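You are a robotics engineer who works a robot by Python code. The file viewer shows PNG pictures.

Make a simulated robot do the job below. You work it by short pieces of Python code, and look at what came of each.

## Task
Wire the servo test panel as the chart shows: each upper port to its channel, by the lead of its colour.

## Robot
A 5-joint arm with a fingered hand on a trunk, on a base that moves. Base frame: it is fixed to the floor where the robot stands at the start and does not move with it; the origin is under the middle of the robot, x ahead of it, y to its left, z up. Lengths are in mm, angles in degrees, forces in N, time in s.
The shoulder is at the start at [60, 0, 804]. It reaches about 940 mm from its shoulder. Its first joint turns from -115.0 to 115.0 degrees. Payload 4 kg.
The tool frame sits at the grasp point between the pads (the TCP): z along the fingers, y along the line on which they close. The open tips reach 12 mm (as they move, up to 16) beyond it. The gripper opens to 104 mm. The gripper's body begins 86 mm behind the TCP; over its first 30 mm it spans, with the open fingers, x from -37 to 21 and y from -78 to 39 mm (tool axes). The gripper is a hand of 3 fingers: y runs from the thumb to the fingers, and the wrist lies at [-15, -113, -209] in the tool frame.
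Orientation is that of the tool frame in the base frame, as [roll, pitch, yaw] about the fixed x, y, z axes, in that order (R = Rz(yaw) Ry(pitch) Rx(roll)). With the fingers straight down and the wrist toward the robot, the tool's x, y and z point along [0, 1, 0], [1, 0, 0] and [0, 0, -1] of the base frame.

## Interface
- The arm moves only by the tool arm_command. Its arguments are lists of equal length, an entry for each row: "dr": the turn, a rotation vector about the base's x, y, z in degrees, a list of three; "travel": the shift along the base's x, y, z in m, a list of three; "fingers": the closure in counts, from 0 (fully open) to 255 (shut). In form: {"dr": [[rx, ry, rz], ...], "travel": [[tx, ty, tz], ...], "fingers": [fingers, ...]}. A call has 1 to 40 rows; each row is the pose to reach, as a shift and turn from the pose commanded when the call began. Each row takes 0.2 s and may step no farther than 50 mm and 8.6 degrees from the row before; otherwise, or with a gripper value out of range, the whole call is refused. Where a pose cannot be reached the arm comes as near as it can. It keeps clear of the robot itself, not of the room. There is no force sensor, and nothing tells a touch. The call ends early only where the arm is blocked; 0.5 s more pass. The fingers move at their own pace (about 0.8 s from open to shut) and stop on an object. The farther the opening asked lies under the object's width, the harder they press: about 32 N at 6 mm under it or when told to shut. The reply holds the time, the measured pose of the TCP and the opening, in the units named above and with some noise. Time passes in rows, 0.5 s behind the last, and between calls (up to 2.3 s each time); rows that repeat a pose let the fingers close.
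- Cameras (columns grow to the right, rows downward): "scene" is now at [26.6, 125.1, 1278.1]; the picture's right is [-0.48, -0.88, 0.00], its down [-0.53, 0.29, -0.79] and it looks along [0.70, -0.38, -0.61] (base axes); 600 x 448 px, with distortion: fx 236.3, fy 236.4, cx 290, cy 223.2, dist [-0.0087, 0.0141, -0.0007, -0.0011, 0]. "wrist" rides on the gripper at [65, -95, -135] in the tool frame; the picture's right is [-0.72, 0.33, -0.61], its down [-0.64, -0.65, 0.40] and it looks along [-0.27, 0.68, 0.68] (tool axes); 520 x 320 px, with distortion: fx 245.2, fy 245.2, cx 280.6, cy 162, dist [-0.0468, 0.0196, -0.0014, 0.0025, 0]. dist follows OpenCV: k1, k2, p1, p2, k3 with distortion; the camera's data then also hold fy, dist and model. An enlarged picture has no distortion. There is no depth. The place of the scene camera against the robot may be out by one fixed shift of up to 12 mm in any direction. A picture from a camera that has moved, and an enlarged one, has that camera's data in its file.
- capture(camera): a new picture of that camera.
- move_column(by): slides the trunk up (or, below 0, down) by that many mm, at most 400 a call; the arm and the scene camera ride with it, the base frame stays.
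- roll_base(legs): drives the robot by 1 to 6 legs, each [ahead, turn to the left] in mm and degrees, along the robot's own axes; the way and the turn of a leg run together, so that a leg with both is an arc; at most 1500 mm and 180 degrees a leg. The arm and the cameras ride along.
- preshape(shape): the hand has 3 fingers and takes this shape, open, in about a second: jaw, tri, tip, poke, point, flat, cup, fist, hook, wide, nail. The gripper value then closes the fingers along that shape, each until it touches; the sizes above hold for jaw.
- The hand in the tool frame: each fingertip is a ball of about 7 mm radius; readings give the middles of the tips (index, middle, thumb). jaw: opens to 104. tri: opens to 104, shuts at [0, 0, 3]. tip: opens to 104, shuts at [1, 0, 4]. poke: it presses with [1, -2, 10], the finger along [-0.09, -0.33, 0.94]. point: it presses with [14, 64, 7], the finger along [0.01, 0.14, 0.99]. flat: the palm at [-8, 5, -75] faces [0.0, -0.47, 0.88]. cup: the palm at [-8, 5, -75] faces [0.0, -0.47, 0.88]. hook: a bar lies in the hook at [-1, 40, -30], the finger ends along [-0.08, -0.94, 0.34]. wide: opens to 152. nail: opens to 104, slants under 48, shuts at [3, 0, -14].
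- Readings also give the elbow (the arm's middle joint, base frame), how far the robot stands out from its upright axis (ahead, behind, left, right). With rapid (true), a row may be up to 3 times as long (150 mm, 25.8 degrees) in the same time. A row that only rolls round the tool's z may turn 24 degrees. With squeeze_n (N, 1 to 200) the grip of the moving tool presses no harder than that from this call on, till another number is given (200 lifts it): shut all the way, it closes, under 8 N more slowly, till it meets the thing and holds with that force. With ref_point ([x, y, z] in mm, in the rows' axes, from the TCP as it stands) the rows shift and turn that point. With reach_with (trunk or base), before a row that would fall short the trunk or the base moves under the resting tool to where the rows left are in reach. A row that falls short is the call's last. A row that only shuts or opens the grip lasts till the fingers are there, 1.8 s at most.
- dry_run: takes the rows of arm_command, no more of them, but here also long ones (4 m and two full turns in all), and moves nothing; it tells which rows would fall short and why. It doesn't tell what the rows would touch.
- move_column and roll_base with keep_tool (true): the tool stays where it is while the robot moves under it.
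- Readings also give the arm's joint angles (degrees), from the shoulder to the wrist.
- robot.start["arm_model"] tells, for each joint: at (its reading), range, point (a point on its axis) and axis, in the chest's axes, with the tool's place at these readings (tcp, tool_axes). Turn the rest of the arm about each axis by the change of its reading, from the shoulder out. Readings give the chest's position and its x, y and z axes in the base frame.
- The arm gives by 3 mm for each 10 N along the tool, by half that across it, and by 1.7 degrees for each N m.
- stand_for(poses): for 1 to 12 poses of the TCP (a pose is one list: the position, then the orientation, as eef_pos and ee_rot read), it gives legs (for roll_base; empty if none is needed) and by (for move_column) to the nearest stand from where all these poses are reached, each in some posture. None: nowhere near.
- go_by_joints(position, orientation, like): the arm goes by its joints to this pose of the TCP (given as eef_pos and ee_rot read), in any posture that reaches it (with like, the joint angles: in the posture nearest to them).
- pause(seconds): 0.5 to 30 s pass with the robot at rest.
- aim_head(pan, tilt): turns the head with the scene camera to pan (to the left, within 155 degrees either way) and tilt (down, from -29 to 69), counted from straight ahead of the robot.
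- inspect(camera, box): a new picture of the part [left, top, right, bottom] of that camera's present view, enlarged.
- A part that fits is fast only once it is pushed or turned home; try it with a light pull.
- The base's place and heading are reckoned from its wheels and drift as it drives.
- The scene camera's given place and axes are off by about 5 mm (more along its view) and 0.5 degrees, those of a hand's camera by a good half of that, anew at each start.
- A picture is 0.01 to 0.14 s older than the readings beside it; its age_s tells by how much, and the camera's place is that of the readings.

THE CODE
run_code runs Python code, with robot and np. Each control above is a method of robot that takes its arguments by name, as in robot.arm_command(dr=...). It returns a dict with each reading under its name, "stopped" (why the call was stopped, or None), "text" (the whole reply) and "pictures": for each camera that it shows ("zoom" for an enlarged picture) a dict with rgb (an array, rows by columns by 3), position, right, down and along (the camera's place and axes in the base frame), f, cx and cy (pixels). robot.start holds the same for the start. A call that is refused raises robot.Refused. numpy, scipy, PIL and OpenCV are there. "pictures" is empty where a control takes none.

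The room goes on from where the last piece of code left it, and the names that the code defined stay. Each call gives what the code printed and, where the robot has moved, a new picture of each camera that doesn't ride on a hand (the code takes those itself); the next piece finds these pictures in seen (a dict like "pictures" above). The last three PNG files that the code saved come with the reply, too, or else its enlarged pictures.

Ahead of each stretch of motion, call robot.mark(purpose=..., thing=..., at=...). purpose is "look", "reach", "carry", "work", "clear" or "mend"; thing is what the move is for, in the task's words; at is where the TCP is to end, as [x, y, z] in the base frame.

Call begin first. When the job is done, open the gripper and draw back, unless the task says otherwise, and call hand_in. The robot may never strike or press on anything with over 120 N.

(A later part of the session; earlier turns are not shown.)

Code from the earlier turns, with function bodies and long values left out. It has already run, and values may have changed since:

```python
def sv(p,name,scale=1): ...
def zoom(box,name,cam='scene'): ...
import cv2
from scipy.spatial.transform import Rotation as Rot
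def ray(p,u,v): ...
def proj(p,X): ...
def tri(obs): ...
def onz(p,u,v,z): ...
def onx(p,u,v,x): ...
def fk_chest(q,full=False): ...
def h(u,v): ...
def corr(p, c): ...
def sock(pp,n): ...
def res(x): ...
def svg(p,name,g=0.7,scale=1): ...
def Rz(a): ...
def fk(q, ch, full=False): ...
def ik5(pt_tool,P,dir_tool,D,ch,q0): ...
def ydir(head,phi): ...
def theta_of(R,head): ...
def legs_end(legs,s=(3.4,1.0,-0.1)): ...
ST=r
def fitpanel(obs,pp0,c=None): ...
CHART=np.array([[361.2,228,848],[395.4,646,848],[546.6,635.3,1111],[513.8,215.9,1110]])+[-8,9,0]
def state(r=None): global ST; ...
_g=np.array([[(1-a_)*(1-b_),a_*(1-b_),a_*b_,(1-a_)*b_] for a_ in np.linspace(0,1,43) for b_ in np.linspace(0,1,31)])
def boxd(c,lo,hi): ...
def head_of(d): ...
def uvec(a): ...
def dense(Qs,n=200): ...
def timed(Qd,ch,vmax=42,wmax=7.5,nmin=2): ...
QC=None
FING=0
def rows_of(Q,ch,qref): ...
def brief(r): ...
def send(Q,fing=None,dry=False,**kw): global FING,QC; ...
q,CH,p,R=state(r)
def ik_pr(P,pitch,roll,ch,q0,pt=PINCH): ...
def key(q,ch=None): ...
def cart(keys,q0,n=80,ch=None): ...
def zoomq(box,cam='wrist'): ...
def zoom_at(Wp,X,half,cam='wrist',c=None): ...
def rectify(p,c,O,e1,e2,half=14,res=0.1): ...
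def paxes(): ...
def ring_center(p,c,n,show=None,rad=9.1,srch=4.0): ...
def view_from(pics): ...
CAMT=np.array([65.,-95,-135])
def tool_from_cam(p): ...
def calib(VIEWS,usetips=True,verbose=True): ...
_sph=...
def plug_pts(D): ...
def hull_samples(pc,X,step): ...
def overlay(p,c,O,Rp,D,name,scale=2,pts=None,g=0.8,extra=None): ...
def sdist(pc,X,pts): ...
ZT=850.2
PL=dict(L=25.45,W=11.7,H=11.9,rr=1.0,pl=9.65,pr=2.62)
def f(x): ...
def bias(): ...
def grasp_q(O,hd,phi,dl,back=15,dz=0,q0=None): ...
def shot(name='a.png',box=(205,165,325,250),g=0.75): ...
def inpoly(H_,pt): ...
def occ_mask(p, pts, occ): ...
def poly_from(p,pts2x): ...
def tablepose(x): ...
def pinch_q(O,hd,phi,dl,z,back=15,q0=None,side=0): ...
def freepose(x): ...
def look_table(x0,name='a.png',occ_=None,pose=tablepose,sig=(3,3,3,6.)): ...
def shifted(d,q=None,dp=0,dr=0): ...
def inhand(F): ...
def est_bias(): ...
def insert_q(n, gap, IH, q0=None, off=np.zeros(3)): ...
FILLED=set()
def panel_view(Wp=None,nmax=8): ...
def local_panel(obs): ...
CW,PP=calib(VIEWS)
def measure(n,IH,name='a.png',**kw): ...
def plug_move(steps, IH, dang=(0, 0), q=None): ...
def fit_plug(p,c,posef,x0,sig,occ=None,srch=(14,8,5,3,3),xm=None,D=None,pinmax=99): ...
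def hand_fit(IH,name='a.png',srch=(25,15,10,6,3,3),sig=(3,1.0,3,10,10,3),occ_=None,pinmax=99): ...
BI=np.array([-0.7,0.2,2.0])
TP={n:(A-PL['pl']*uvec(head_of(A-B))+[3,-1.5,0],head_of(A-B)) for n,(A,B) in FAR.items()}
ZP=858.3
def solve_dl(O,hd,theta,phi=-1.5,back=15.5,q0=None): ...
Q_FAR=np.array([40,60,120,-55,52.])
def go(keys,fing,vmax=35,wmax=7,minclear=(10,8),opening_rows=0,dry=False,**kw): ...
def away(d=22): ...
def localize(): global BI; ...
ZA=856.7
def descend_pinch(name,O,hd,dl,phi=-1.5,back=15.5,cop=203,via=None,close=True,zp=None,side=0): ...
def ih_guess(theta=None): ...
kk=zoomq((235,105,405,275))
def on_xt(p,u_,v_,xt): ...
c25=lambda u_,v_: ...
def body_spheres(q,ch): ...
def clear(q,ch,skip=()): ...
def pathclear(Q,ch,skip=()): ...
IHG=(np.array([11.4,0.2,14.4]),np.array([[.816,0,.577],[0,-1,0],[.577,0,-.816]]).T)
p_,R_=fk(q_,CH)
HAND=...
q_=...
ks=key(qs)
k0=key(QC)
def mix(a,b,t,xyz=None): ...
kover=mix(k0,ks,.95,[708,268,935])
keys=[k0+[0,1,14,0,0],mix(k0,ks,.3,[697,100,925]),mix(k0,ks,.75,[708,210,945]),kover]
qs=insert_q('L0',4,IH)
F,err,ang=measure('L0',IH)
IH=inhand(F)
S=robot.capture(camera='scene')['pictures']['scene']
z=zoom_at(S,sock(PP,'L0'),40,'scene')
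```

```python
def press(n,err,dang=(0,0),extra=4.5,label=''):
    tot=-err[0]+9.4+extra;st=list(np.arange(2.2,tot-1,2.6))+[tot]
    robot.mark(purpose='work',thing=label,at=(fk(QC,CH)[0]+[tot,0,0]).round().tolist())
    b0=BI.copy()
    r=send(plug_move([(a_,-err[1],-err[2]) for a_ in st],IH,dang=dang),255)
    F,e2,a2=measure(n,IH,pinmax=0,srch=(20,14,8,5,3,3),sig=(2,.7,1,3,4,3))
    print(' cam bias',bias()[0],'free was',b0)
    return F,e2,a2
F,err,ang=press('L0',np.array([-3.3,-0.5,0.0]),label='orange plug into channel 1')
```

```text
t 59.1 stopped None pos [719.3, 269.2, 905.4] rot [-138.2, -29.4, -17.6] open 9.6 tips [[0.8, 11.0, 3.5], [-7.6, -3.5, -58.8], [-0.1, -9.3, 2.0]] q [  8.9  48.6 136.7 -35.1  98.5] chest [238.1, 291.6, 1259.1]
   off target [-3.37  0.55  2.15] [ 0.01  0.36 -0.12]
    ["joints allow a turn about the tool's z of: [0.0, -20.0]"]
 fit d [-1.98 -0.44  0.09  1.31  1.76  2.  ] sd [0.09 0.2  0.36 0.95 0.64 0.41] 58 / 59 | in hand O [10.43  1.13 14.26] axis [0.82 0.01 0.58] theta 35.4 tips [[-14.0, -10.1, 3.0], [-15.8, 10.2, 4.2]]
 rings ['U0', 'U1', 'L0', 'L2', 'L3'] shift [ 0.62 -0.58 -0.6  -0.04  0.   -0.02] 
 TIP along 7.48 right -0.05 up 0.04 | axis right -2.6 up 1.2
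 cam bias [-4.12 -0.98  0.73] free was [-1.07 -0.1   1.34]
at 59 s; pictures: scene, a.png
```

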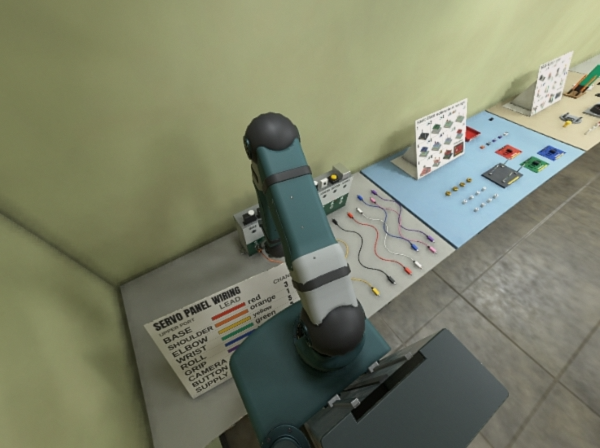

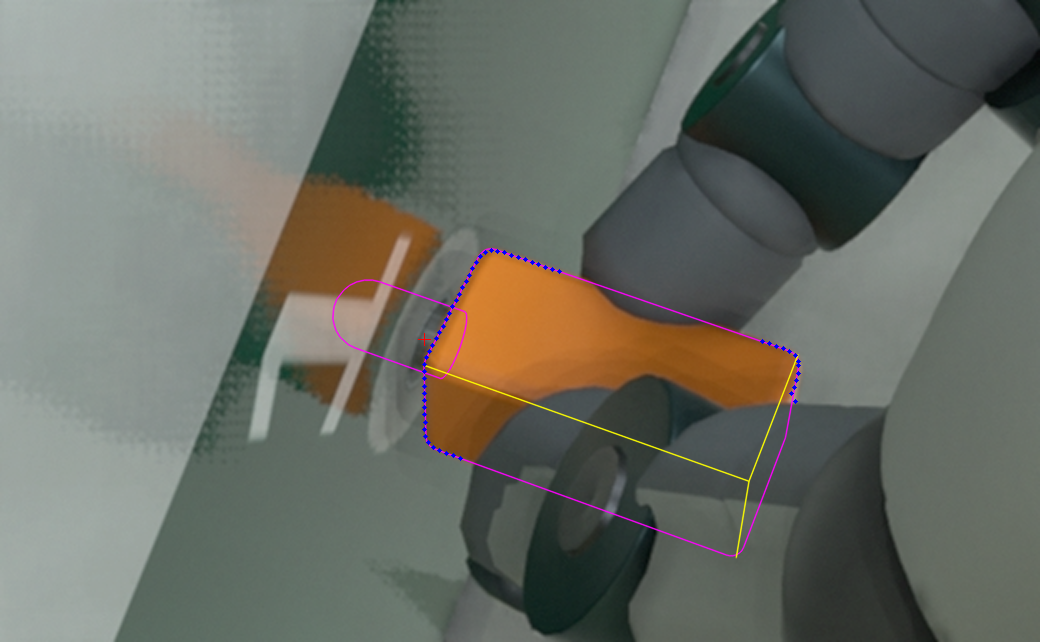

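```python
def more(n,F,along,right=0,up=0,**kw):
    r=send(plug_move([(along*.55,right*.7,up*.7),(along,right,up)],IH),255,**kw)
    F,e2,a2=measure(n,inhand(F),pinmax=0,srch=(16,10,5,3,3),sig=(2,.7,1,3,4,3));print(' cam bias',bias()[0])
    return F,e2,a2
F,err,ang=more('L0',F,3.5,-0.9)
```

```text
t 59.6 stopped None pos [719.5, 269.8, 905.6] rot [-138.2, -29.0, -17.6] open 9.6 tips [[0.8, 11.0, 3.5], [-7.6, -3.5, -58.8], [-0.1, -9.3, 2.0]] q [  8.7  48.5 136.2 -34.1  98.6] chest [237.8, 292.7, 1259.6]
   off target [-6.63  0.14  2.35] [ 0.01  0.74 -0.12]
    ["joints allow a turn about the tool's z of: [0.0, -20.0]"]
 fit d [-0.25  0.26  0.59 -0.44 -0.38 -1.72] sd [0.11 0.24 0.4  0.92 0.65 0.42] 56 / 59 | in hand O [10.62  1.3  13.55] axis [0.82 0.04 0.57] theta 34.9 tips [[-13.4, -10.3, 2.3], [-15.8, 9.9, 3.7]]
 rings ['U0', 'U1', 'L0', 'L2', 'L3'] shift [-0.36  0.47 -0.31  0.09  0.05 -0.14] 
 TIP along 9.13 right 0.06 up 0.44 | axis right -0.9 up 0.2
 cam bias [-6.27 -0.13  1.74]
at 60 s; pictures: scene, a.png
```

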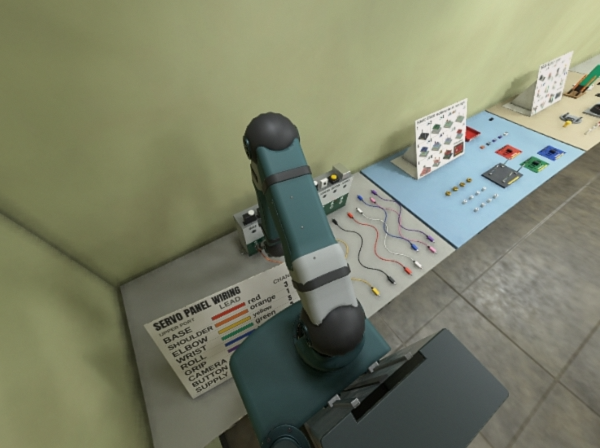

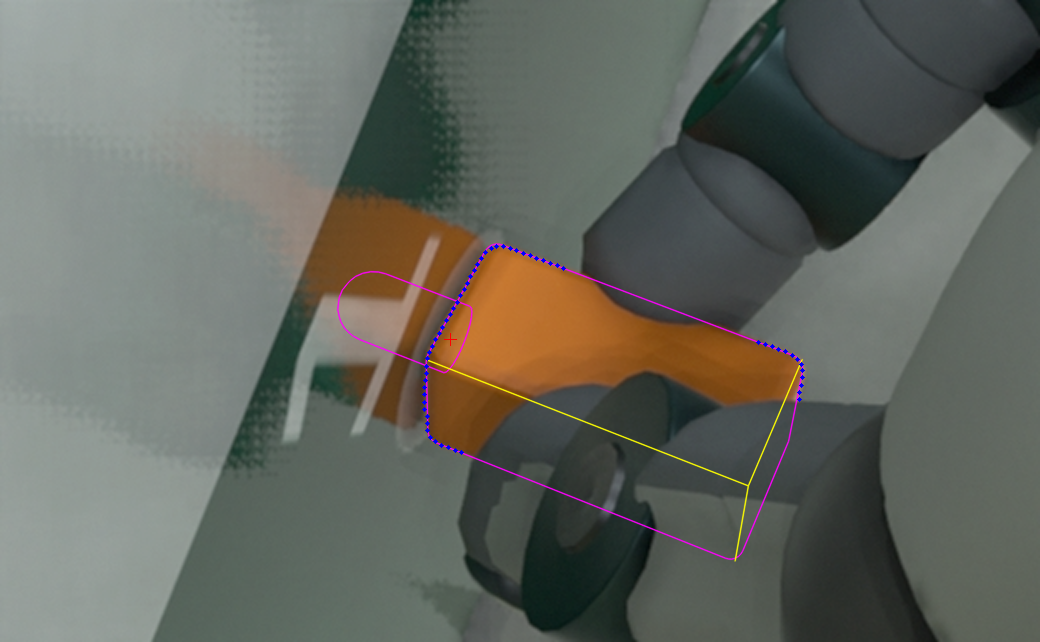

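```python
def pull(n,F,unload=5.3,pl=3.2,right=0.,label=''):
    robot.mark(purpose='work',thing=label+' (light pull)',at=(fk(QC,CH)[0]+[-unload-pl,0,0]).round().tolist())
    r=send(plug_move([(-unload*.5,right*.5,0),(-unload,right,0)],IH),255)
    r=send(plug_move([(-pl*.5,0,0),(-pl,0,0)],IH),255,squeeze_n=4)
    F,e2,a2=measure(n,inhand(F),pinmax=0,srch=(30,20,12,8,5,3,3),sig=(3,.7,1,3,4,3));print(' cam bias',bias()[0])
    return F,e2,a2
F,err,ang=pull('L0',F,right=0.4,label='orange plug in channel 1')
```

```text
t 60.5 stopped None pos [718.5, 269.1, 905.5] rot [-138.1, -29.3, -17.6] open 9.6 tips [[0.8, 11.0, 3.5], [-7.6, -3.5, -58.8], [0.8, -10.5, 2.4]] q [  8.8  48.5 136.6 -34.8  98.5] chest [239.8, 293.2, 1259.2]
   off target [-2.35  0.02  2.25] [ 0.11  0.43 -0.07]
    ["joints allow a turn about the tool's z of: [0.0, -20.0]"]
t 61.4 stopped None pos [717.4, 268.9, 905.0] rot [-138.2, -29.7, -17.3] open 10.2 tips [[0.8, 12.0, 5.2], [-7.9, -3.4, -57.1], [3.1, -12.3, 3.2]] q [  8.9  48.7 137.  -35.9  98.4] chest [239.8, 292.6, 1260.6]
   off target [-0.25 -0.08  1.74] [-0.05  0.08  0.18]
    ["joints allow a turn about the tool's z of: [0.0, -20.0]"]
 fit d [ 1.74  0.7  -0.11  0.95  0.04 -1.65] sd [0.11 0.24 0.41 0.89 0.68 0.44] 58 / 62 | in hand O [11.97  1.11 14.66] axis [0.82 0.07 0.57] theta 34.9 tips [[-13.8, -11.9, 1.2], [-14.7, 12.4, 4.5]]
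 rings ['U0', 'U1', 'L0', 'L2', 'L3'] shift [-1.01  0.75 -1.06  0.13  0.03 -0.05] 
 TIP along 9.23 right 0.14 up 0.52 | axis right 0.2 up -0.1
 cam bias [-0.42  0.5   1.01]
at 61 s; pictures: scene, a.png
```

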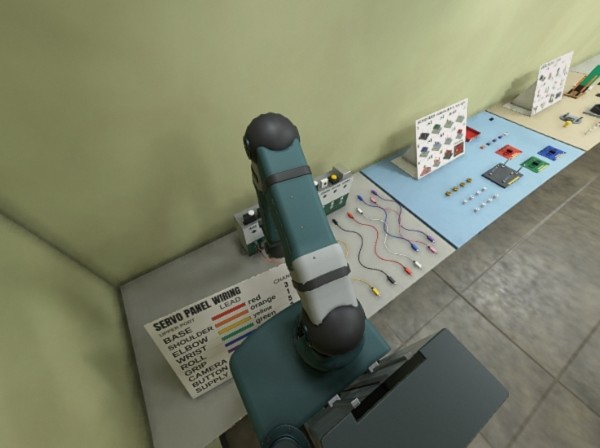

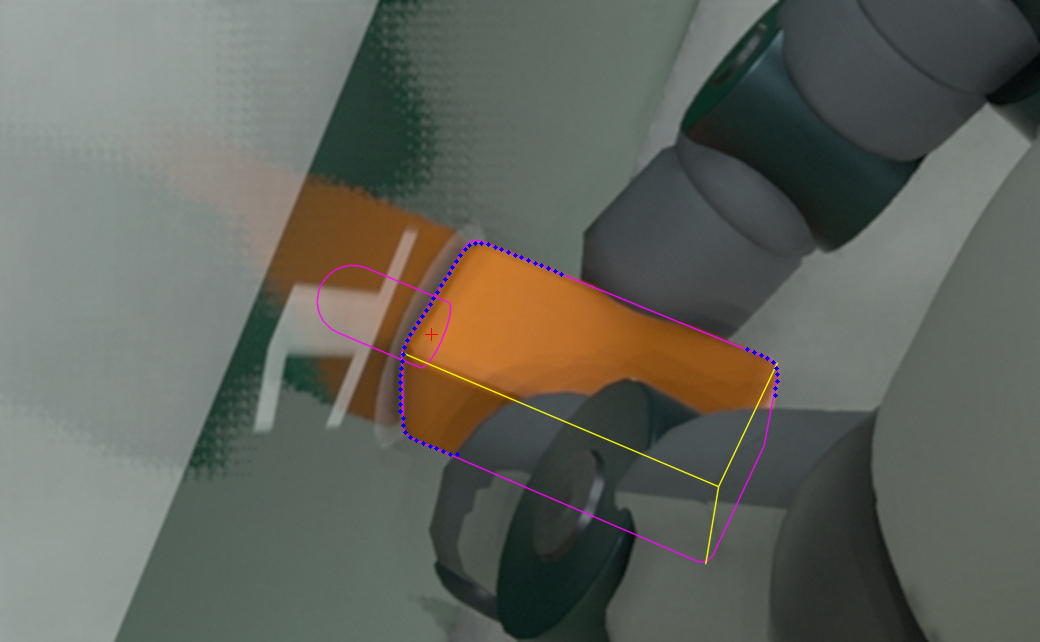

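```python
FILLED.add('L0');F_save=set(FILLED)
def ih_nom(theta,back=15.8):
    t=np.radians(theta);ax=np.array([np.cos(t),0,np.sin(t)]);up=np.array([np.sin(t),0,-np.cos(t)])
    return np.array([.5,0,3.])+back*ax-3.0*up,np.stack([ax,[0,-1,0],up],1)
for th in (30,35,42):
  print('theta',th)
  for i in range(2,9):
    q_=insert_q(f'L{i}',-9.5,ih_nom(th),q0=np.array([30,55,125,-35,70.]));o=[]
    for nb in (i-1,i+1):
        if nb>8: continue
        FILLED={f'L{nb}'};o.append(clear(q_,CH)['plugs'])
    c_=clear(q_,CH);print('  ch',i+1,q_.round(),'left,right nb',o,c_['panel'],c_['chart'])
FILLED=F_save
for n in ('yellow','black','red','white','blue','pink','purple'):
    O,hd=TP[n]
    for dl in (0,-5,5):
        try:
            q_=pinch_q(O,hd,-1.5,dl,ZP,15.5,Q_FAR);print(n,dl,round(theta_of(fk(q_,CH)[1],hd+dl),1),q_.round(),clear(q_,CH)['panel'])
        except AssertionError as e: print(n,dl,'no')
```

```text
theta 30
  ch 3 [ 23.  47. 130. -23.  83.] left,right nb [(32.0, 'tipT'), (3.3, 'pip')] (7.1, 'tipI') (72.0, 'fore')
  ch 4 [ 30.  48. 126. -22.  75.] left,right nb [(31.5, 'tipT'), (5.7, 'pip')] (7.1, 'tipI') (95.2, 'fore')
  ch 5 [ 35.  49. 122. -21.  69.] left,right nb [(30.9, 'tipT'), (8.2, 'pip')] (7.1, 'tipI') (124.0, 'fore')
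  ch 6 [ 40.  51. 117. -20.  64.] left,right nb [(29.5, 'ipT'), (11.0, 'pip')] (7.1, 'tipI') (154.7, 'fore')
  ch 7 [ 44.  53. 111. -19.  59.] left,right nb [(27.6, 'ipT'), (13.9, 'pip')] (7.1, 'tipI') (183.2, 'fore')
  ch 8 [ 48.  56. 104. -18.  54.] left,right nb [(25.6, 'ipT'), (16.9, 'pip')] (7.1, 'tipI') (183.1, 'upper')
  ch 9 [ 51.  59.  97. -17.  50.] left,right nb [(23.6, 'ipT')] (7.1, 'tipI') (180.2, 'upper')
theta 35
  ch 3 [ 23.  48. 132. -31.  85.] left,right nb [(31.9, 'tipT'), (3.9, 'pip')] (7.2, 'tipI') (56.0, 'fore')
  ch 4 [ 30.  49. 129. -30.  78.] left,right nb [(31.2, 'tipT'), (7.0, 'pip')] (7.2, 'tipI') (78.8, 'fore')
  ch 5 [ 35.  50. 125. -29.  71.] left,right nb [(29.9, 'ipT'), (10.2, 'pip')] (7.2, 'tipI') (107.4, 'fore')
  ch 6 [ 40.  52. 120. -29.  65.] left,right nb [(27.6, 'ipT'), (13.3, 'pip')] (7.2, 'tipI') (138.8, 'fore')
  ch 7 [ 44.  54. 114. -29.  60.] left,right nb [(25.3, 'ipT'), (16.7, 'pip')] (7.2, 'tipI') (166.4, 'fore')
  ch 8 [ 48.  57. 108. -29.  55.] left,right nb [(22.9, 'ipT'), (19.5, 'midI')] (7.2, 'tipI') (181.2, 'upper')
  ch 9 [ 51.  61. 100. -29.  50.] left,right nb [(20.5, 'ipT')] (7.2, 'tipI') (178.3, 'upper')
theta 42
  ch 3 [ 23.  51. 134. -41.  90.] left,right nb [(31.8, 'tipT'), (4.8, 'pip')] (7.2, 'tipI') (35.0, 'fore')
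  ch 4 [ 29.  52. 131. -41.  82.] left,right nb [(30.5, 'ipT'), (8.1, 'pip')] (7.2, 'tipI') (58.2, 'fore')
  ch 5 [ 35.  53. 127. -42.  74.] left,right nb [(27.8, 'ipT'), (11.9, 'pip')] (7.2, 'tipI') (87.0, 'fore')
  ch 6 [ 40.  55. 122. -42.  68.] left,right nb [(25.0, 'ipT'), (16.2, 'pip')] (7.2, 'tipI') (118.0, 'fore')
  ch 7 [ 44.  58. 117. -44.  61.] left,right nb [(22.2, 'ipT'), (19.7, 'midI')] (7.2, 'tipI') (145.1, 'fore')
  ch 8 [ 48.  61. 111. -45.  56.] left,right nb [(19.2, 'ipT'), (23.4, 'midI')] (7.2, 'tipI') (171.1, 'fore')
  ch 9 [ 51.  65. 103. -48.  50.] left,right nb [(16.3, 'ipT')] (7.2, 'tipI') (171.4, 'upper')
yellow 0 51.3 [ 44.  72. 121. -74.  63.] (46.8, 'tipI')
yellow -5 67.4 [ 44.  82. 116. -91.  75.] (46.6, 'tipT')
yellow 5 41.3 [ 44.  66. 122. -63.  54.] (45.7, 'tipI')
black 0 41.1 [ 50.  67. 113. -54.  54.] (48.2, 'tipI')
black -5 51.0 [ 50.  71. 113. -65.  63.] (47.5, 'tipT')
black 5 33.6 [ 50.  64. 112. -46.  47.] (47.1, 'tipI')
red 0 32.0 [ 55.  66. 101. -35.  45.] (58.0, 'tipI')
red -5 39.1 [ 56.  68. 102. -43.  52.] (57.5, 'tipT')
red 5 26.1 [ 55.  65.  99. -30.  38.] (56.9, 'tipI')
white 0 30.6 [ 58.  69.  90. -27.  43.] (62.2, 'tipT')
white -5 37.4 [ 58.  70.  92. -34.  51.] (61.3, 'tipT')
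white 5 24.9 [ 58.  68.  89. -22.  37.] (56.7, 'cam')
blue 0 38.7 [ 57.  78.  70. -21.  52.] (16.5, 'cam')
blue -5 47.7 [ 57.  80.  72. -30.  60.] (30.4, 'cam')
blue 5 31.6 [ 57.  78.  67. -13.  44.] (6.6, 'cam')
pink 0 32.1 [ 61.  79.  64. -12.  45.] (53.5, 'cam')
pink -5 39.3 [ 61.  80.  67. -19.  52.] (60.9, 'cam')
pink 5 26.2 [61. 79. 61. -6. 38.] (47.9, 'cam')
purple 0 28.4 [60. 93. 32.  8. 41.] (66.0, 'cam')
purple -5 34.7 [61. 91. 39.  0. 48.] (66.3, 'cam')
purple 5 23.0 [60. 96. 23. 17. 34.] (64.9, 'cam')
at 61 s; pictures: none, as the robot has not moved
```

```python
def pre_key(O,hd,dl,phi=-1.5,d=36,q0=None):
    qg=pinch_q(O,hd,phi,dl,ZP,15.5,Q_FAR if q0 is None else q0);p,R=fk(qg,CH)
    v=R@(CAMT/np.linalg.norm(CAMT));v=v+[0,0,.15];v/=np.linalg.norm(v)
    return key(qg)+np.r_[d*v,0,0]
def release_to(label,nxt,keys,cop=208,fing=196,**kw):
    robot.mark(purpose='clear',thing=label,at=keys[0][:3].round().tolist())
    send([QC],[cop],squeeze_n=15)
    robot.mark(purpose='reach',thing=nxt,at=keys[-1][:3].round().tolist())
    Qd=cart([key(QC)]+list(keys),QC,60+20*len(keys));Q=timed(Qd,CH,vmax=kw.get('vmax',38),wmax=7.5);pcl=pathclear(Qd[::3],CH);print(len(Q),'rows',pcl,'later',pathclear(Qd[len(Qd)//5::3],CH)['plugs'])
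    assert pcl['chart'][0]>10 and pcl['panel'][0]>5 and pcl['table'][0]>8
    return send(Q,[cop,cop]+[fing]*(len(Q)-2))
O,hd=TP['yellow'];DL=6
kp=pre_key(O,hd,DL);ka=away(24);km=mix(ka,kp,.45)+[0,0,28,0,0]
r=release_to('orange plug in channel 1','yellow lead, far plug',[ka,km,kp])
def fingers_occ(p):
    # outline of thumb and index in the picture for the present opening
    pt,Rt=tool_from_cam(p);pc=corr(p,CW);T_=np.array(ST['fingertips']);out=[]
    dy=T_[0][1]-11.5;dt=T_[2][1]+11.3
    for sp in ([((1,11.5+dy,3),8),((1.5,19.6+dy*.85,-12.4),10)],[((1.5,19.6+dy*.85,-12.4),10),((2.5,32.8+dy*.55,-32),11)],[((0,-11.3+dt,2),9),((0,-23+dt*.8,-15.4),12.5)],[((0,-23+dt*.8,-15.4),11),((0,-32+dt*.4,-47),14)],[((0,-32+dt*.4,-47),14),((0,-38,-68),22)]):
        X=np.vstack([np.array(c_)+r_*_sph for c_,r_ in sp]);uv=proj(pc,pt+X@Rt.T)
        out.append(cv2.convexHull(((uv-[p['cx'],p['cy']])/p['f']*1000).astype(np.float32))[:,0])
    return out
def see_plug(O,hd,c=None,name='a.png',srch=(40,28,18,10,6,3,3),sig=(4,4,1.0,6)):
    c=localize() if c is None else c
    Wp=robot.capture(camera='wrist')['pictures']['wrist'];k=zoom_at(Wp,np.array([O[0],O[1],ZA])-9*uvec(hd),26,c=c)
    F=fit_plug(k,c,tablepose,[O[0],O[1],ZA,hd],np.array(sig,float),fingers_occ(k),srch=tuple(s_*.8 for s_ in srch));F['pic']=k
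    print(' plug',F['x'],F['sd'],F['inl'],'/',F['n'],'moved',F['x'][:2]-O[:2]);overlay(k,c,F['O'],F['R'],PL,name,pts=F['pts'])
    return F
F=see_plug(O,hd)
z=zoom_at(S,sock(PP,'L1')+[-40,-20,0],70,'scene');svg(z,'s.png',0.75,1.5)
```

```text
t 62.7 stopped None pos [717.3, 269.1, 904.9] rot [-138.2, -29.7, -17.3] open 19.6 tips [[1.4, 16.1, 4.4], [-9.1, -3.5, -49.8], [1.2, -16.9, 3.0]] q [  8.9  48.7 137.  -35.8  98.4] chest [239.7, 292.7, 1260.6]
   off target [-0.35  0.12  1.64] [-0.05  0.08  0.18]
    ["joints allow a turn about the tool's z of: [0.0, -20.0]"]
10 rows {'chart': (1.5, 'fore'), 'panel': (8.5, 'tipI'), 'table': (32.6, 'tipT'), 'plugs': (-4.3, 'tipT')} later (8.9, 'tipI')
Traceback (most recent call last):
  File "code62", line 14, in <module>
    r=release_to('orange plug in channel 1','yellow lead, far plug',[ka,km,kp])
  File "code62", line 10, in release_to
    assert pcl['chart'][0]>10 and pcl['panel'][0]>5 and pcl['table'][0]>8
           ^^^^^^^^^^^^^^^^^^^^^^^^^^^^^^^^^^^^^^^^^^^^^^^^^^^^^^^^^^^^^^
AssertionError
at 63 s; pictures: scene
```

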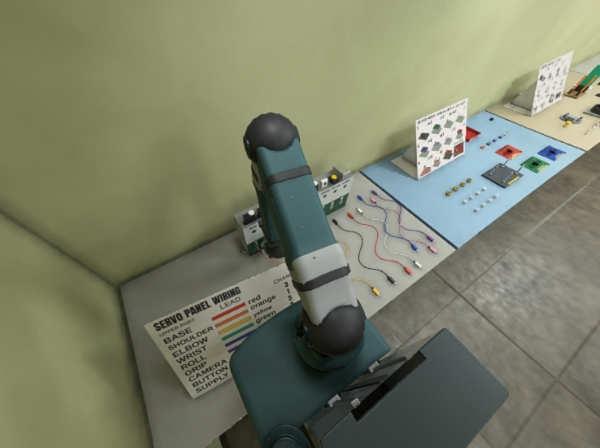

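```python
def travel(nxt,keys,fing=196,vmax=38,purpose='reach',dry=False,**kw):
    Qd=cart([key(QC)]+list(keys),QC,60+20*len(keys));Q=timed(Qd,CH,vmax=vmax,wmax=7.5);pcl=pathclear(Qd[::3],CH);print(len(Q),'rows',pcl,'later',pathclear(Qd[len(Qd)//6::3],CH)['plugs'])
    if dry: return Qd
    assert pcl['chart'][0]>10 and pcl['panel'][0]>5
    robot.mark(purpose=purpose,thing=nxt,at=keys[-1][:3].round().tolist())
    return send(Q,[FING,FING]+[fing]*(len(Q)-2),**kw)
def let_go(label,cop=208):
    robot.mark(purpose='clear',thing=label,at=away(24)[:3].round().tolist())
    return send([QC],[cop],squeeze_n=15)
ka=away(22)+[2,0,0,0,0]
keys=[ka,mix(ka,kp,.12,[706,200,948]),mix(ka,kp,.55,[700,100,935]),kp]
r=travel('yellow lead, far plug',keys)
def fingers_occ(p):
    pt,Rt=tool_from_cam(p);pc=corr(p,CW);T_=np.array(ST['fingertips']);out=[]
    dy=T_[0][1]-11.5;dt=T_[2][1]+11.3
    for sp in ([((1,11.5+dy,3),8),((1.5,19.6+dy*.85,-12.4),10)],[((1.5,19.6+dy*.85,-12.4),10),((2.5,32.8+dy*.55,-32),11)],[((0,-11.3+dt,2),9),((0,-23+dt*.8,-15.4),12.5)],[((0,-23+dt*.8,-15.4),11),((0,-32+dt*.4,-47),14)],[((0,-32+dt*.4,-47),14),((0,-38,-68),22)]):
        X=np.vstack([np.array(c_)+r_*_sph for c_,r_ in sp]);uv=proj(pc,pt+X@Rt.T)
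        out.append(cv2.convexHull(((uv-[p['cx'],p['cy']])/p['f']*1000).astype(np.float32))[:,0])
    return out
def see_plug(O,hd,c=None,name='a.png',srch=(40,28,18,10,6,3,3),sig=(4,4,1.0,6)):
    c=localize() if c is None else c
    Wp=robot.capture(camera='wrist')['pictures']['wrist'];k=zoom_at(Wp,np.array([O[0],O[1],ZA])-9*uvec(hd),26,c=c)
    F=fit_plug(k,c,tablepose,[O[0],O[1],ZA,hd],np.array(sig,float),fingers_occ(k),srch=tuple(s_*.8 for s_ in srch));F['pic']=k
    print(' plug',F['x'],F['sd'],F['inl'],'/',F['n'],'moved',F['x'][:2]-O[:2]);overlay(k,c,F['O'],F['R'],PL,name,pts=F['pts'])
    return F
F=see_plug(O,hd)
z=zoom_at(S,sock(PP,'L1')+[-40,-20,0],70,'scene');svg(z,'s.png',0.75,1.5)
```

```text
10 rows {'chart': (16.8, 'fore'), 'panel': (8.5, 'tipI'), 'table': (31.2, 'tipT'), 'plugs': (-4.3, 'tipT')} later (18.2, 'tipI')
t 65.1 stopped None pos [681.6, 1.5, 892.3] rot [178.3, -39.8, 9.6] open 24.8 tips [[0.2, 18.3, 3.8], [-9.7, -4.1, -48.1], [0.3, -20.0, 3.3]] q [ 42.9  60.1 128.7 -62.   53. ] chest [239.7, 292.5, 1260.7]
   off target [ 0.52 -0.75  2.38] [ 0.21 -0.12 -0.15]
    ["joints allow a turn about the tool's z of: [0.0, 0.0]"]
 localize ['U4', 'U5', 'L3', 'L4', 'U6', 'L5', 'L6', 'L7'] [ 0.07 -0.39 -1.   -0.02 -0.02 -0.08] BI [ 0.54 -0.38  1.34]
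 plug [706.88 -13.56 856.89   1.86] [0.18 0.26 0.43 0.15] 106 / 109 moved [-0.14  0.21]
at 65 s; pictures: scene, a.png, s.png
```

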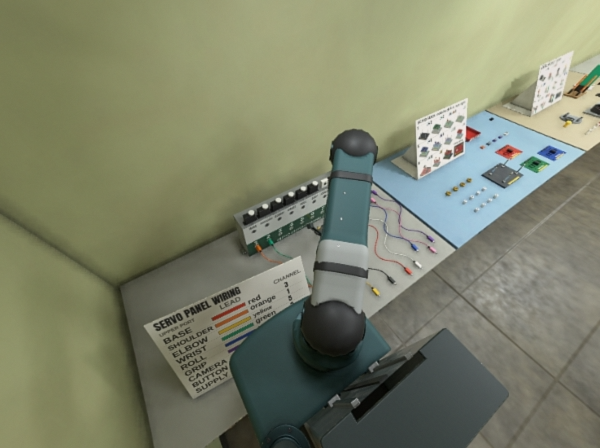

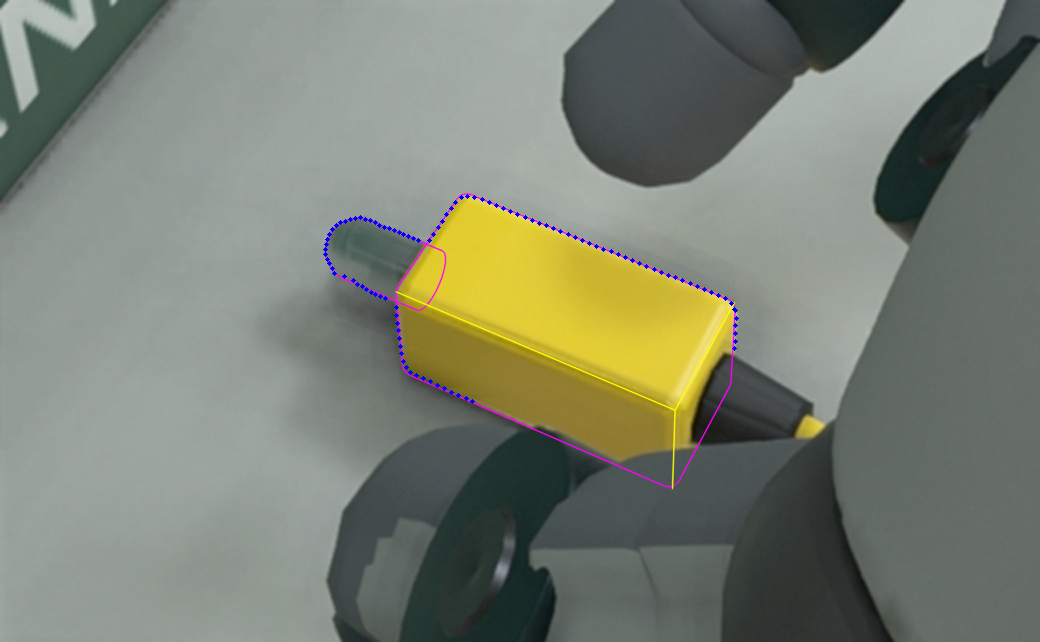

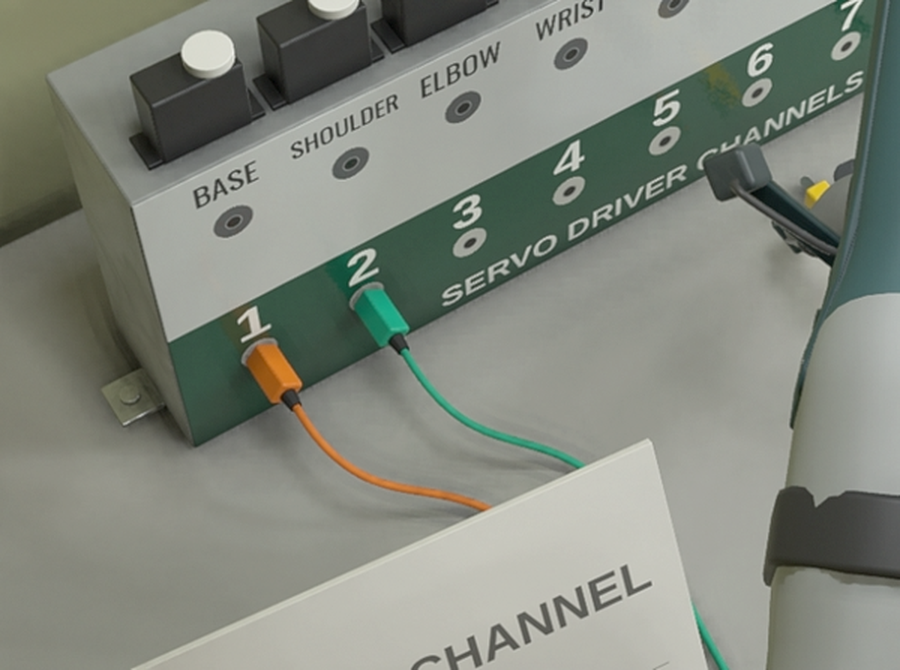

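```python
def pick(label,F,dl,phi=-1.5,**kw):
    global IH
    O,hd=F['O'],F['x'][3];qg=pinch_q(O,hd,phi,dl,ZP,15.5);kg=key(qg);k0=key(QC)
    via=[mix(k0,kg,.8,kg[:3]+0.12*(k0[:3]-kg[:3])*[1,1,0]+[0,0,12])]
    r=descend_pinch(label,O,hd,dl,phi=phi,via=via,**kw)
    g=ih_guess();d=Rot.from_rotvec([0,0,np.radians(-dl*.6)]).as_matrix()
    g=(g[0]+g[1]@((np.eye(3)-d)@[-15.5,0,0]),g[1]@d)
    F2=hand_fit(g,srch=(35,25,15,10,6,3,3),sig=(3,2,2,6,4,8));IH=inhand(F2)
    T_=np.array(r['fingertips']);print(' tip gap',T_[0][1]-T_[2][1])
    return F2
F=pick('yellow lead, far plug',F,DL)
```

```text
theta 39.6 dl 6.0 [ 43.71  65.68 122.63 -61.48  52.74]
{'chart': (87.8, 'fore'), 'panel': (47.3, 'tipI'), 'table': (2.4, 'tipT'), 'plugs': (168.0, 'cam')}
t 67.6 stopped None pos [689.6, -13.4, 861.8] rot [178.1, -39.8, 9.0] open 13.1 tips [[0.5, 11.7, 2.5], [-7.6, -3.9, -53.8], [0.9, -13.0, 1.8]] q [ 43.6  65.5 122.6 -61.3  52.9] chest [239.7, 292.7, 1260.6]
   off target [1.35 0.58 2.46] [ 0.07 -0.21 -0.07]
    ["joints allow a turn about the tool's z of: [0.0, 0.0]"]
 fit d [-0.49  1.53  1.33 -2.41 -0.11  0.87] sd [0.18 0.34 0.5  1.02 0.53 0.39] 97 / 98 | in hand O [11.22 -0.85 14.22] axis [0.77 0.05 0.64] theta 39.6 tips [[-15.1, -13.3, 2.0], [-16.4, 11.3, 3.2]]
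 tip gap 24.7
at 68 s; pictures: scene, a.png
```

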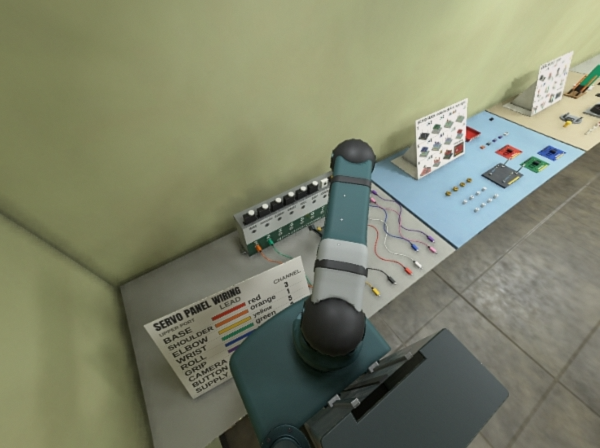

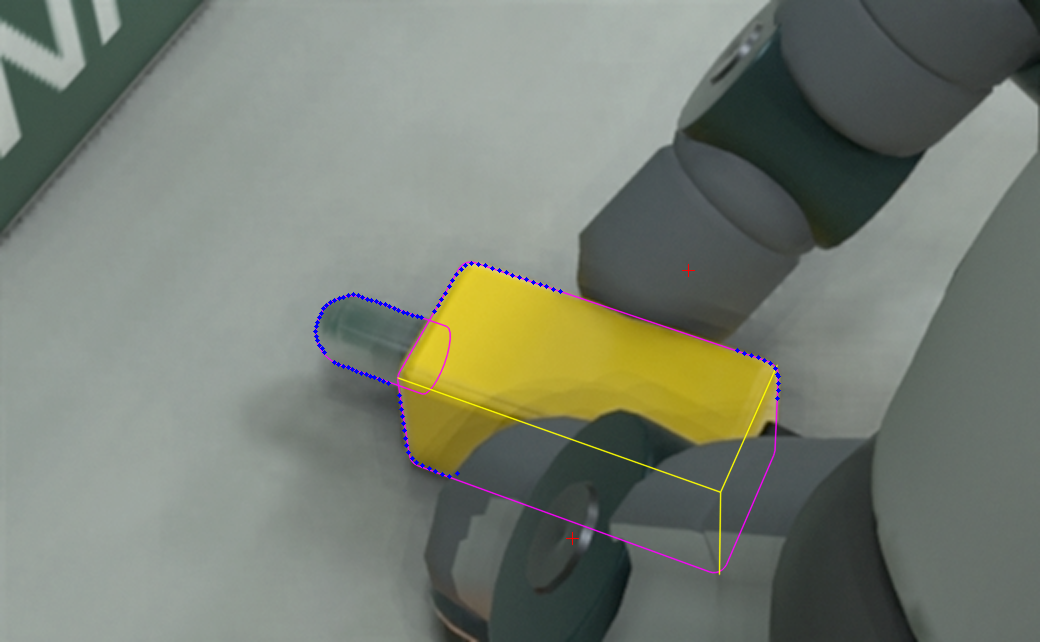

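```python
def carry(n,label,vias=None,gap=7,q0=None,lift=14,dry=False,vmax=32):
    global IH
    qs=insert_q(n,gap,IH,q0=np.array([35,50,125,-30,70.]) if q0 is None else q0);ks=key(qs);k0=key(QC)
    keys=[k0+[0,0,lift,0,0]]+([mix(k0,ks,t,xyz) for t,xyz in vias] if vias else [mix(k0,ks,.7,ks[:3]*.7+k0[:3]*.3+[-6,0,10])])+[ks]
    Qd=cart([k0]+keys,QC,60+20*len(keys));Q=timed(Qd,CH,vmax=vmax,wmax=7);pcl=pathclear(Qd[::3],CH);print(len(Q),'rows',pcl)
    if dry: return Qd
    assert pcl['chart'][0]>10 and pcl['panel'][0]>5 and pcl['plugs'][0]>1
    robot.mark(purpose='carry',thing=label,at=fk(qs,CH)[0].round().tolist())
    r=send(np.vstack([[QC],Q]),255,squeeze_n=15)
    F,err,ang=measure(n,IH,srch=(35,25,15,10,6,3,3),sig=(3,2,2,6,8,8));IH=inhand(F)
    return F,err,ang
F,err,ang=carry('L4','yellow lead, far plug to channel 5')
```

```text
5 rows {'chart': (79.1, 'fore'), 'panel': (25.3, 'tipI'), 'table': (-0.7, 'tipT'), 'plugs': (136.3, 'ipT')}
t 69.1 stopped None pos [709.0, 49.5, 903.6] rot [-162.0, -38.9, -6.7] open 12.4 tips [[1.2, 9.8, 3.4], [-8.5, -2.1, -57.8], [0.9, -13.0, 1.8]] q [ 36.5  53.3 129.4 -45.3  68. ] chest [239.8, 292.7, 1260.6]
   off target [-0.59  0.12  1.52] [-0.13 -0.06 -0.  ]
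    ["joints allow a turn about the tool's z of: [0.0, 0.0]"]
 fit d [ 0.01 -0.52 -1.   -1.82 -1.45  2.64] sd [0.16 0.29 0.48 0.89 0.59 0.39] 94 / 101 | in hand O [10.81 -1.02 14.71] axis [0.79 0.   0.62] theta 38.2 tips [[-14.5, -11.0, 2.4], [-15.8, 11.8, 4.6]]
 rings ['U3', 'U4', 'U5', 'L3', 'L4', 'L5', 'L6', 'L7'] shift [ 0.15  0.5   0.7   0.17 -0.11 -0.16] 
 TIP along -8.33 right 0.02 up -0.67 | axis right -2.2 up 2.1
at 69 s; pictures: scene, a.png
```

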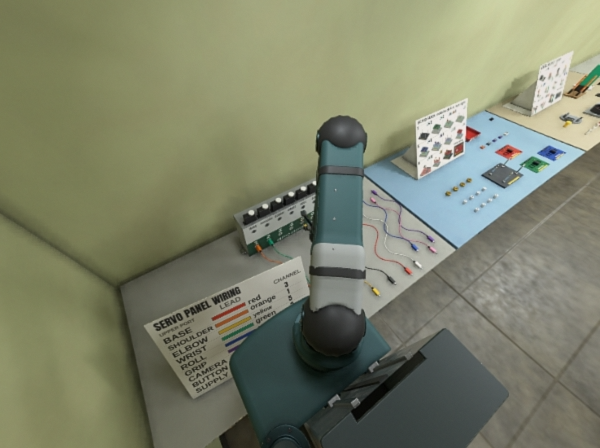

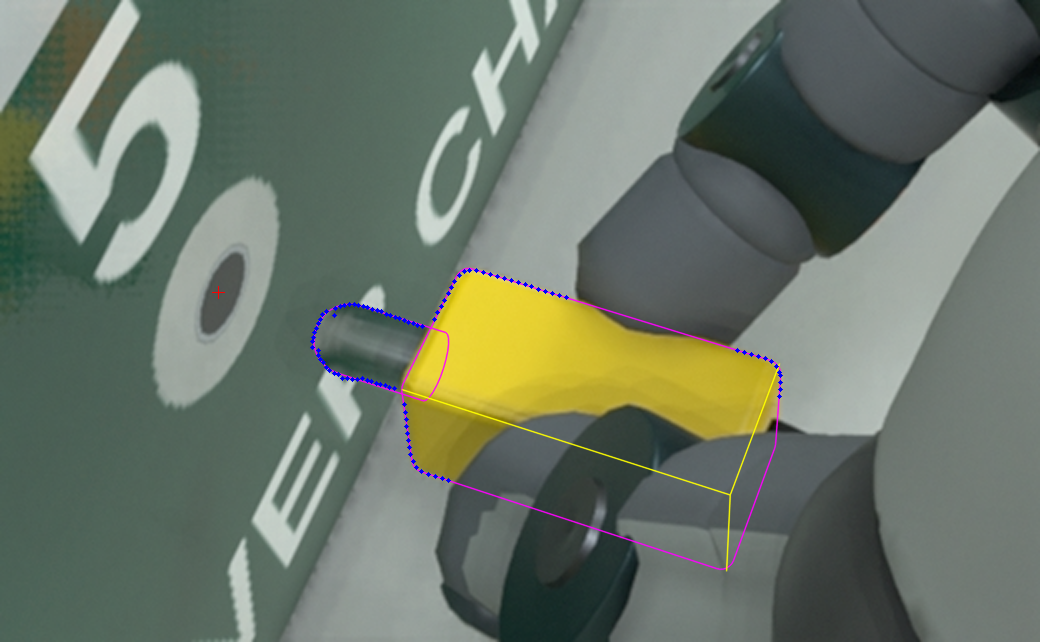

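```python
def press(n,err,ang,label,extra=8.0,upb=0.3,left=0.8,ka=(1,.5)):
    gap=-err[0];tot=gap+9.4+extra
    st=[a_ for a_ in (gap*.45,gap*.8,gap+1) if a_>1]+list(np.linspace(gap+1,tot,7)[1:])
    robot.mark(purpose='work',thing=label,at=(fk(QC,CH)[0]+[tot,0,0]).round().tolist())
    steps=[(a_,-err[1]-left*np.clip((a_-gap-4)/8,0,1),upb-err[2]) for a_ in st]
    r=send(plug_move(steps,IH,dang=(-ang[0]*ka[0]+0.5,-ang[1]*ka[1])),255)
    F,e2,a2=measure(n,(IH[0]-1.5*IH[1][:,0],IH[1]),pinmax=0,srch=(30,20,14,8,5,3,3),sig=(3,.7,1,3,4,3))
    print(' cam bias',bias()[0],'free was',BI)
    return F,e2,a2
F,err,ang=press('L4',err,ang,'yellow plug into channel 5')
```

```text
t 71.3 stopped None pos [728.1, 51.6, 906.0] rot [-155.0, -36.2, -13.9] open 12.1 tips [[0.9, 11.1, 3.0], [-8.5, -2.1, -57.8], [-1.3, -9.3, 2.2]] q [ 34.8  51.7 125.5 -35.1  73.9] chest [237.9, 292.2, 1259.9]
   off target [-7.09 -0.36  2.68] [ 0.19  0.26 -0.34]
    ["joints allow a turn about the tool's z of: [0.0, 0.0]"]
 fit d [-1.47 -1.14  0.7  -0.04  0.56  0.27] sd [0.09 0.19 0.32 1.21 0.69 0.41] 55 / 55 | in hand O [ 8.85  0.02 12.4 ] axis [ 0.78 -0.    0.63] theta 38.8 tips [[-12.1, -11.1, 1.8], [-14.3, 9.3, 2.1]]
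 rings ['U3', 'U4', 'U5', 'L3', 'L4', 'L5', 'L6', 'L7'] shift [ 0.9   0.75  0.87  0.17  0.08 -0.07] 
 TIP along 9.15 right -0.22 up 1.13 | axis right 0.2 up 0.2
 cam bias [-5.11  0.    2.62] free was [ 0.54 -0.38  1.34]
at 71 s; pictures: scene, a.png
```

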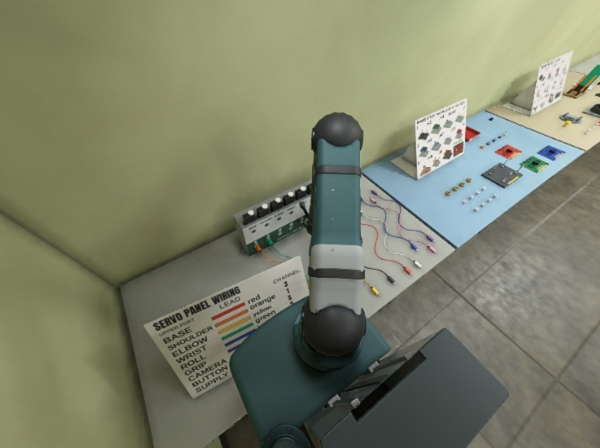

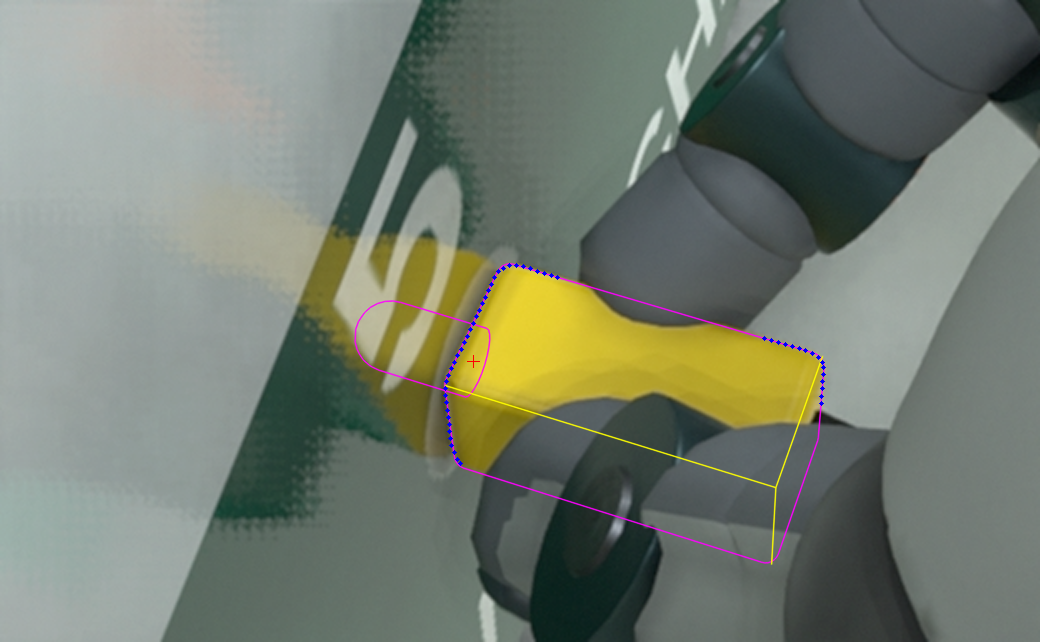

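```python
F,err,ang=pull('L4',F,unload=6,pl=3.5,right=0.4,label='yellow plug in channel 5')
```

```text
t 72.0 stopped None pos [727.8, 51.1, 904.6] rot [-155.4, -36.4, -13.5] open 12.1 tips [[1.6, 10.7, 2.7], [-8.5, -2.1, -57.8], [-1.1, -10.8, 1.7]] q [ 35.   51.7 126.  -35.7  73.7] chest [239.2, 291.9, 1260.1]
   off target [-1.4  -0.29  1.26] [ 0.25  0.15 -0.17]
    ["joints allow a turn about the tool's z of: [0.0, 0.0]"]
t 72.8 stopped None pos [726.2, 51.2, 905.5] rot [-155.7, -36.8, -13.3] open 12.5 tips [[0.9, 11.8, 3.5], [-7.8, -3.2, -58.2], [1.9, -11.8, 2.3]] q [ 35.1  51.9 126.5 -37.1  73.6] chest [239.7, 292.2, 1260.2]
   off target [ 0.49 -0.08  2.15] [ 0.16 -0.17 -0.15]
    ["joints allow a turn about the tool's z of: [0.0, 0.0]"]
 fit d [ 2.89  0.47  0.07  0.69 -0.38 -1.8 ] sd [0.1  0.19 0.33 0.85 0.7  0.43] 60 / 61 | in hand O [11.2  -0.   14.07] axis [0.78 0.03 0.62] theta 38.3 tips [[-14.3, -12.3, 1.5], [-14.9, 11.3, 3.9]]
 rings ['U3', 'U4', 'U5', 'L3', 'L4', 'L5', 'L6', 'L7'] shift [-0.36  0.14  0.46  0.01  0.05  0.04] 
 TIP along 9.04 right 0.02 up 1.04 | axis right 2.0 up 0.5
 cam bias [0.1  0.14 1.75]
at 73 s; pictures: scene, a.png
```

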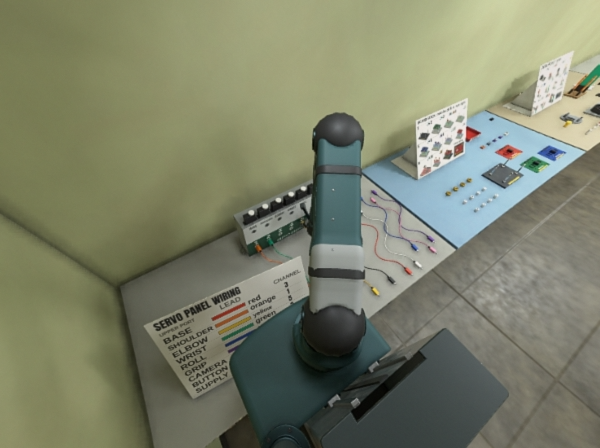

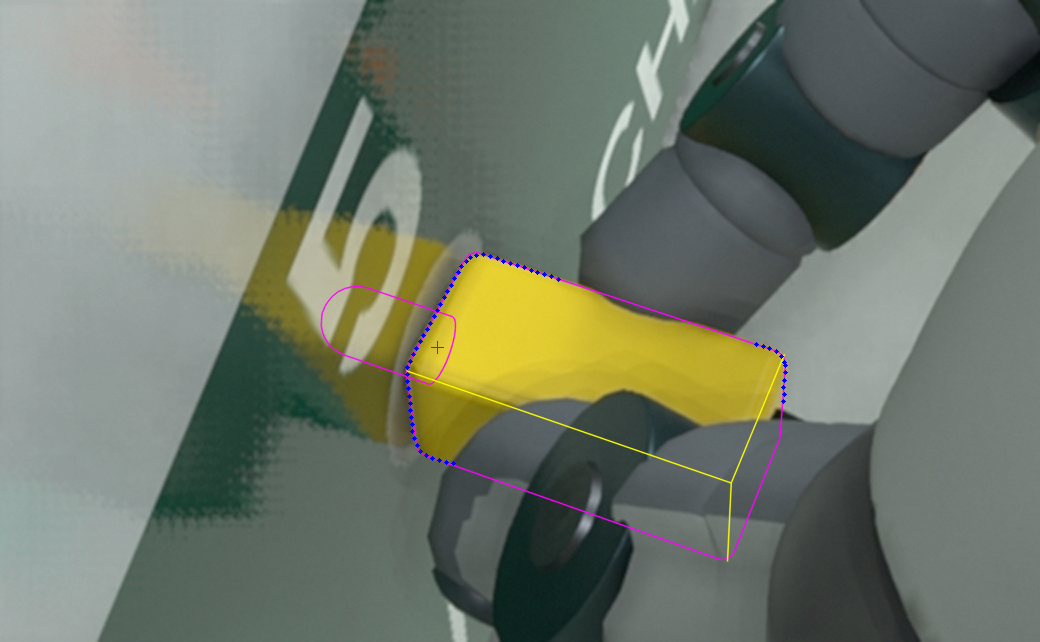

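```python
def depth_of(err): return err[0]+0.35*(err[2]-0.3)
r=send(plug_move([(-1.6,0,0)],IH),255)
F,err,ang=measure('L4',inhand(F),name='b.png',pinmax=0,srch=(20,12,8,5,3,3),sig=(3,.7,1,3,4,3));print(bias()[0],depth_of(err))
assert depth_of(err)>8.8
FILLED.add('L4');let_go('yellow plug in channel 5')
O,hd=TP['black'];DL=2
kp=pre_key(O,hd,DL);ka=away(24)
r=travel('black lead, far plug',[ka,mix(ka,kp,.5)+[0,0,10,0,0],kp])
F=see_plug(O,hd)
```

```text
t 73.3 stopped None pos [724.9, 51.4, 905.6] rot [-155.7, -36.7, -13.5] open 11.3 tips [[0.9, 10.8, 4.0], [-8.6, -3.5, -55.0], [1.3, -12.4, 1.9]] q [ 35.2  51.9 126.6 -37.1  73.5] chest [239.7, 292.3, 1260.1]
   off target [0.79 0.17 2.24] [ 0.29 -0.07 -0.34]
    ["joints allow a turn about the tool's z of: [0.0, 0.0]"]
 fit d [ 1.12  0.32  0.11  0.45 -0.19  0.04] sd [0.11 0.2  0.33 0.81 0.69 0.44] 61 / 64 | in hand O [12.17 -0.3  14.66] axis [0.79 0.03 0.62] theta 38.1 tips [[-15.1, -11.5, 1.1], [-16.7, 11.5, 3.7]]
 rings ['U3', 'U4', 'U5', 'L3', 'L4', 'L5', 'L6', 'L7'] shift [ 0.92 -0.15  1.47  0.03 -0.01 -0.03] 
 TIP along 9.05 right 0.07 up 0.97 | axis right 2.2 up 0.7
[ 1.86 -0.35  2.42] 9.28687272953678
t 74.6 stopped None pos [723.7, 52.1, 905.5] rot [-155.8, -36.7, -13.4] open 19.5 tips [[-0.2, 16.2, 4.2], [-8.6, -3.1, -52.4], [0.7, -17.5, 2.9]] q [ 35.2  51.9 126.7 -37.2  73.5] chest [239.4, 292.4, 1260.1]
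   off target [-0.41  0.87  2.14] [ 0.21 -0.06 -0.3 ]
    ["joints allow a turn about the tool's z of: [0.0, 0.0]"]
7 rows {'chart': (91.1, 'fore'), 'panel': (10.3, 'tipI'), 'table': (31.5, 'tipT'), 'plugs': (-3.8, 'tipT')} later (11.9, 'tipT')
t 76.5 stopped None pos [684.1, -79.2, 892.3] rot [178.0, -37.9, 4.7] open 26.1 tips [[-0.2, 19.1, 3.7], [-8.8, -3.6, -46.9], [0.1, -20.0, 3.1]] q [ 49.2  59.6 119.5 -51.4  51. ] chest [239.5, 292.4, 1260.1]
   off target [0.47 0.75 2.11] [-0.07 -0.18 -0.04]
    ["joints allow a turn about the tool's z of: [0.0, 0.0]"]
 localize ['U6', 'U7', 'L5', 'L6', 'L7', 'L8'] [-0.78  0.67 -0.47  0.01  0.06 -0.05] BI [0.27 0.56 1.39]
 plug [710.06 -97.92 855.99   1.79] [0.15 0.28 0.43 0.15] 107 / 120 moved [ 1.36 -0.38]
at 77 s; pictures: scene, b.png, a.png
```

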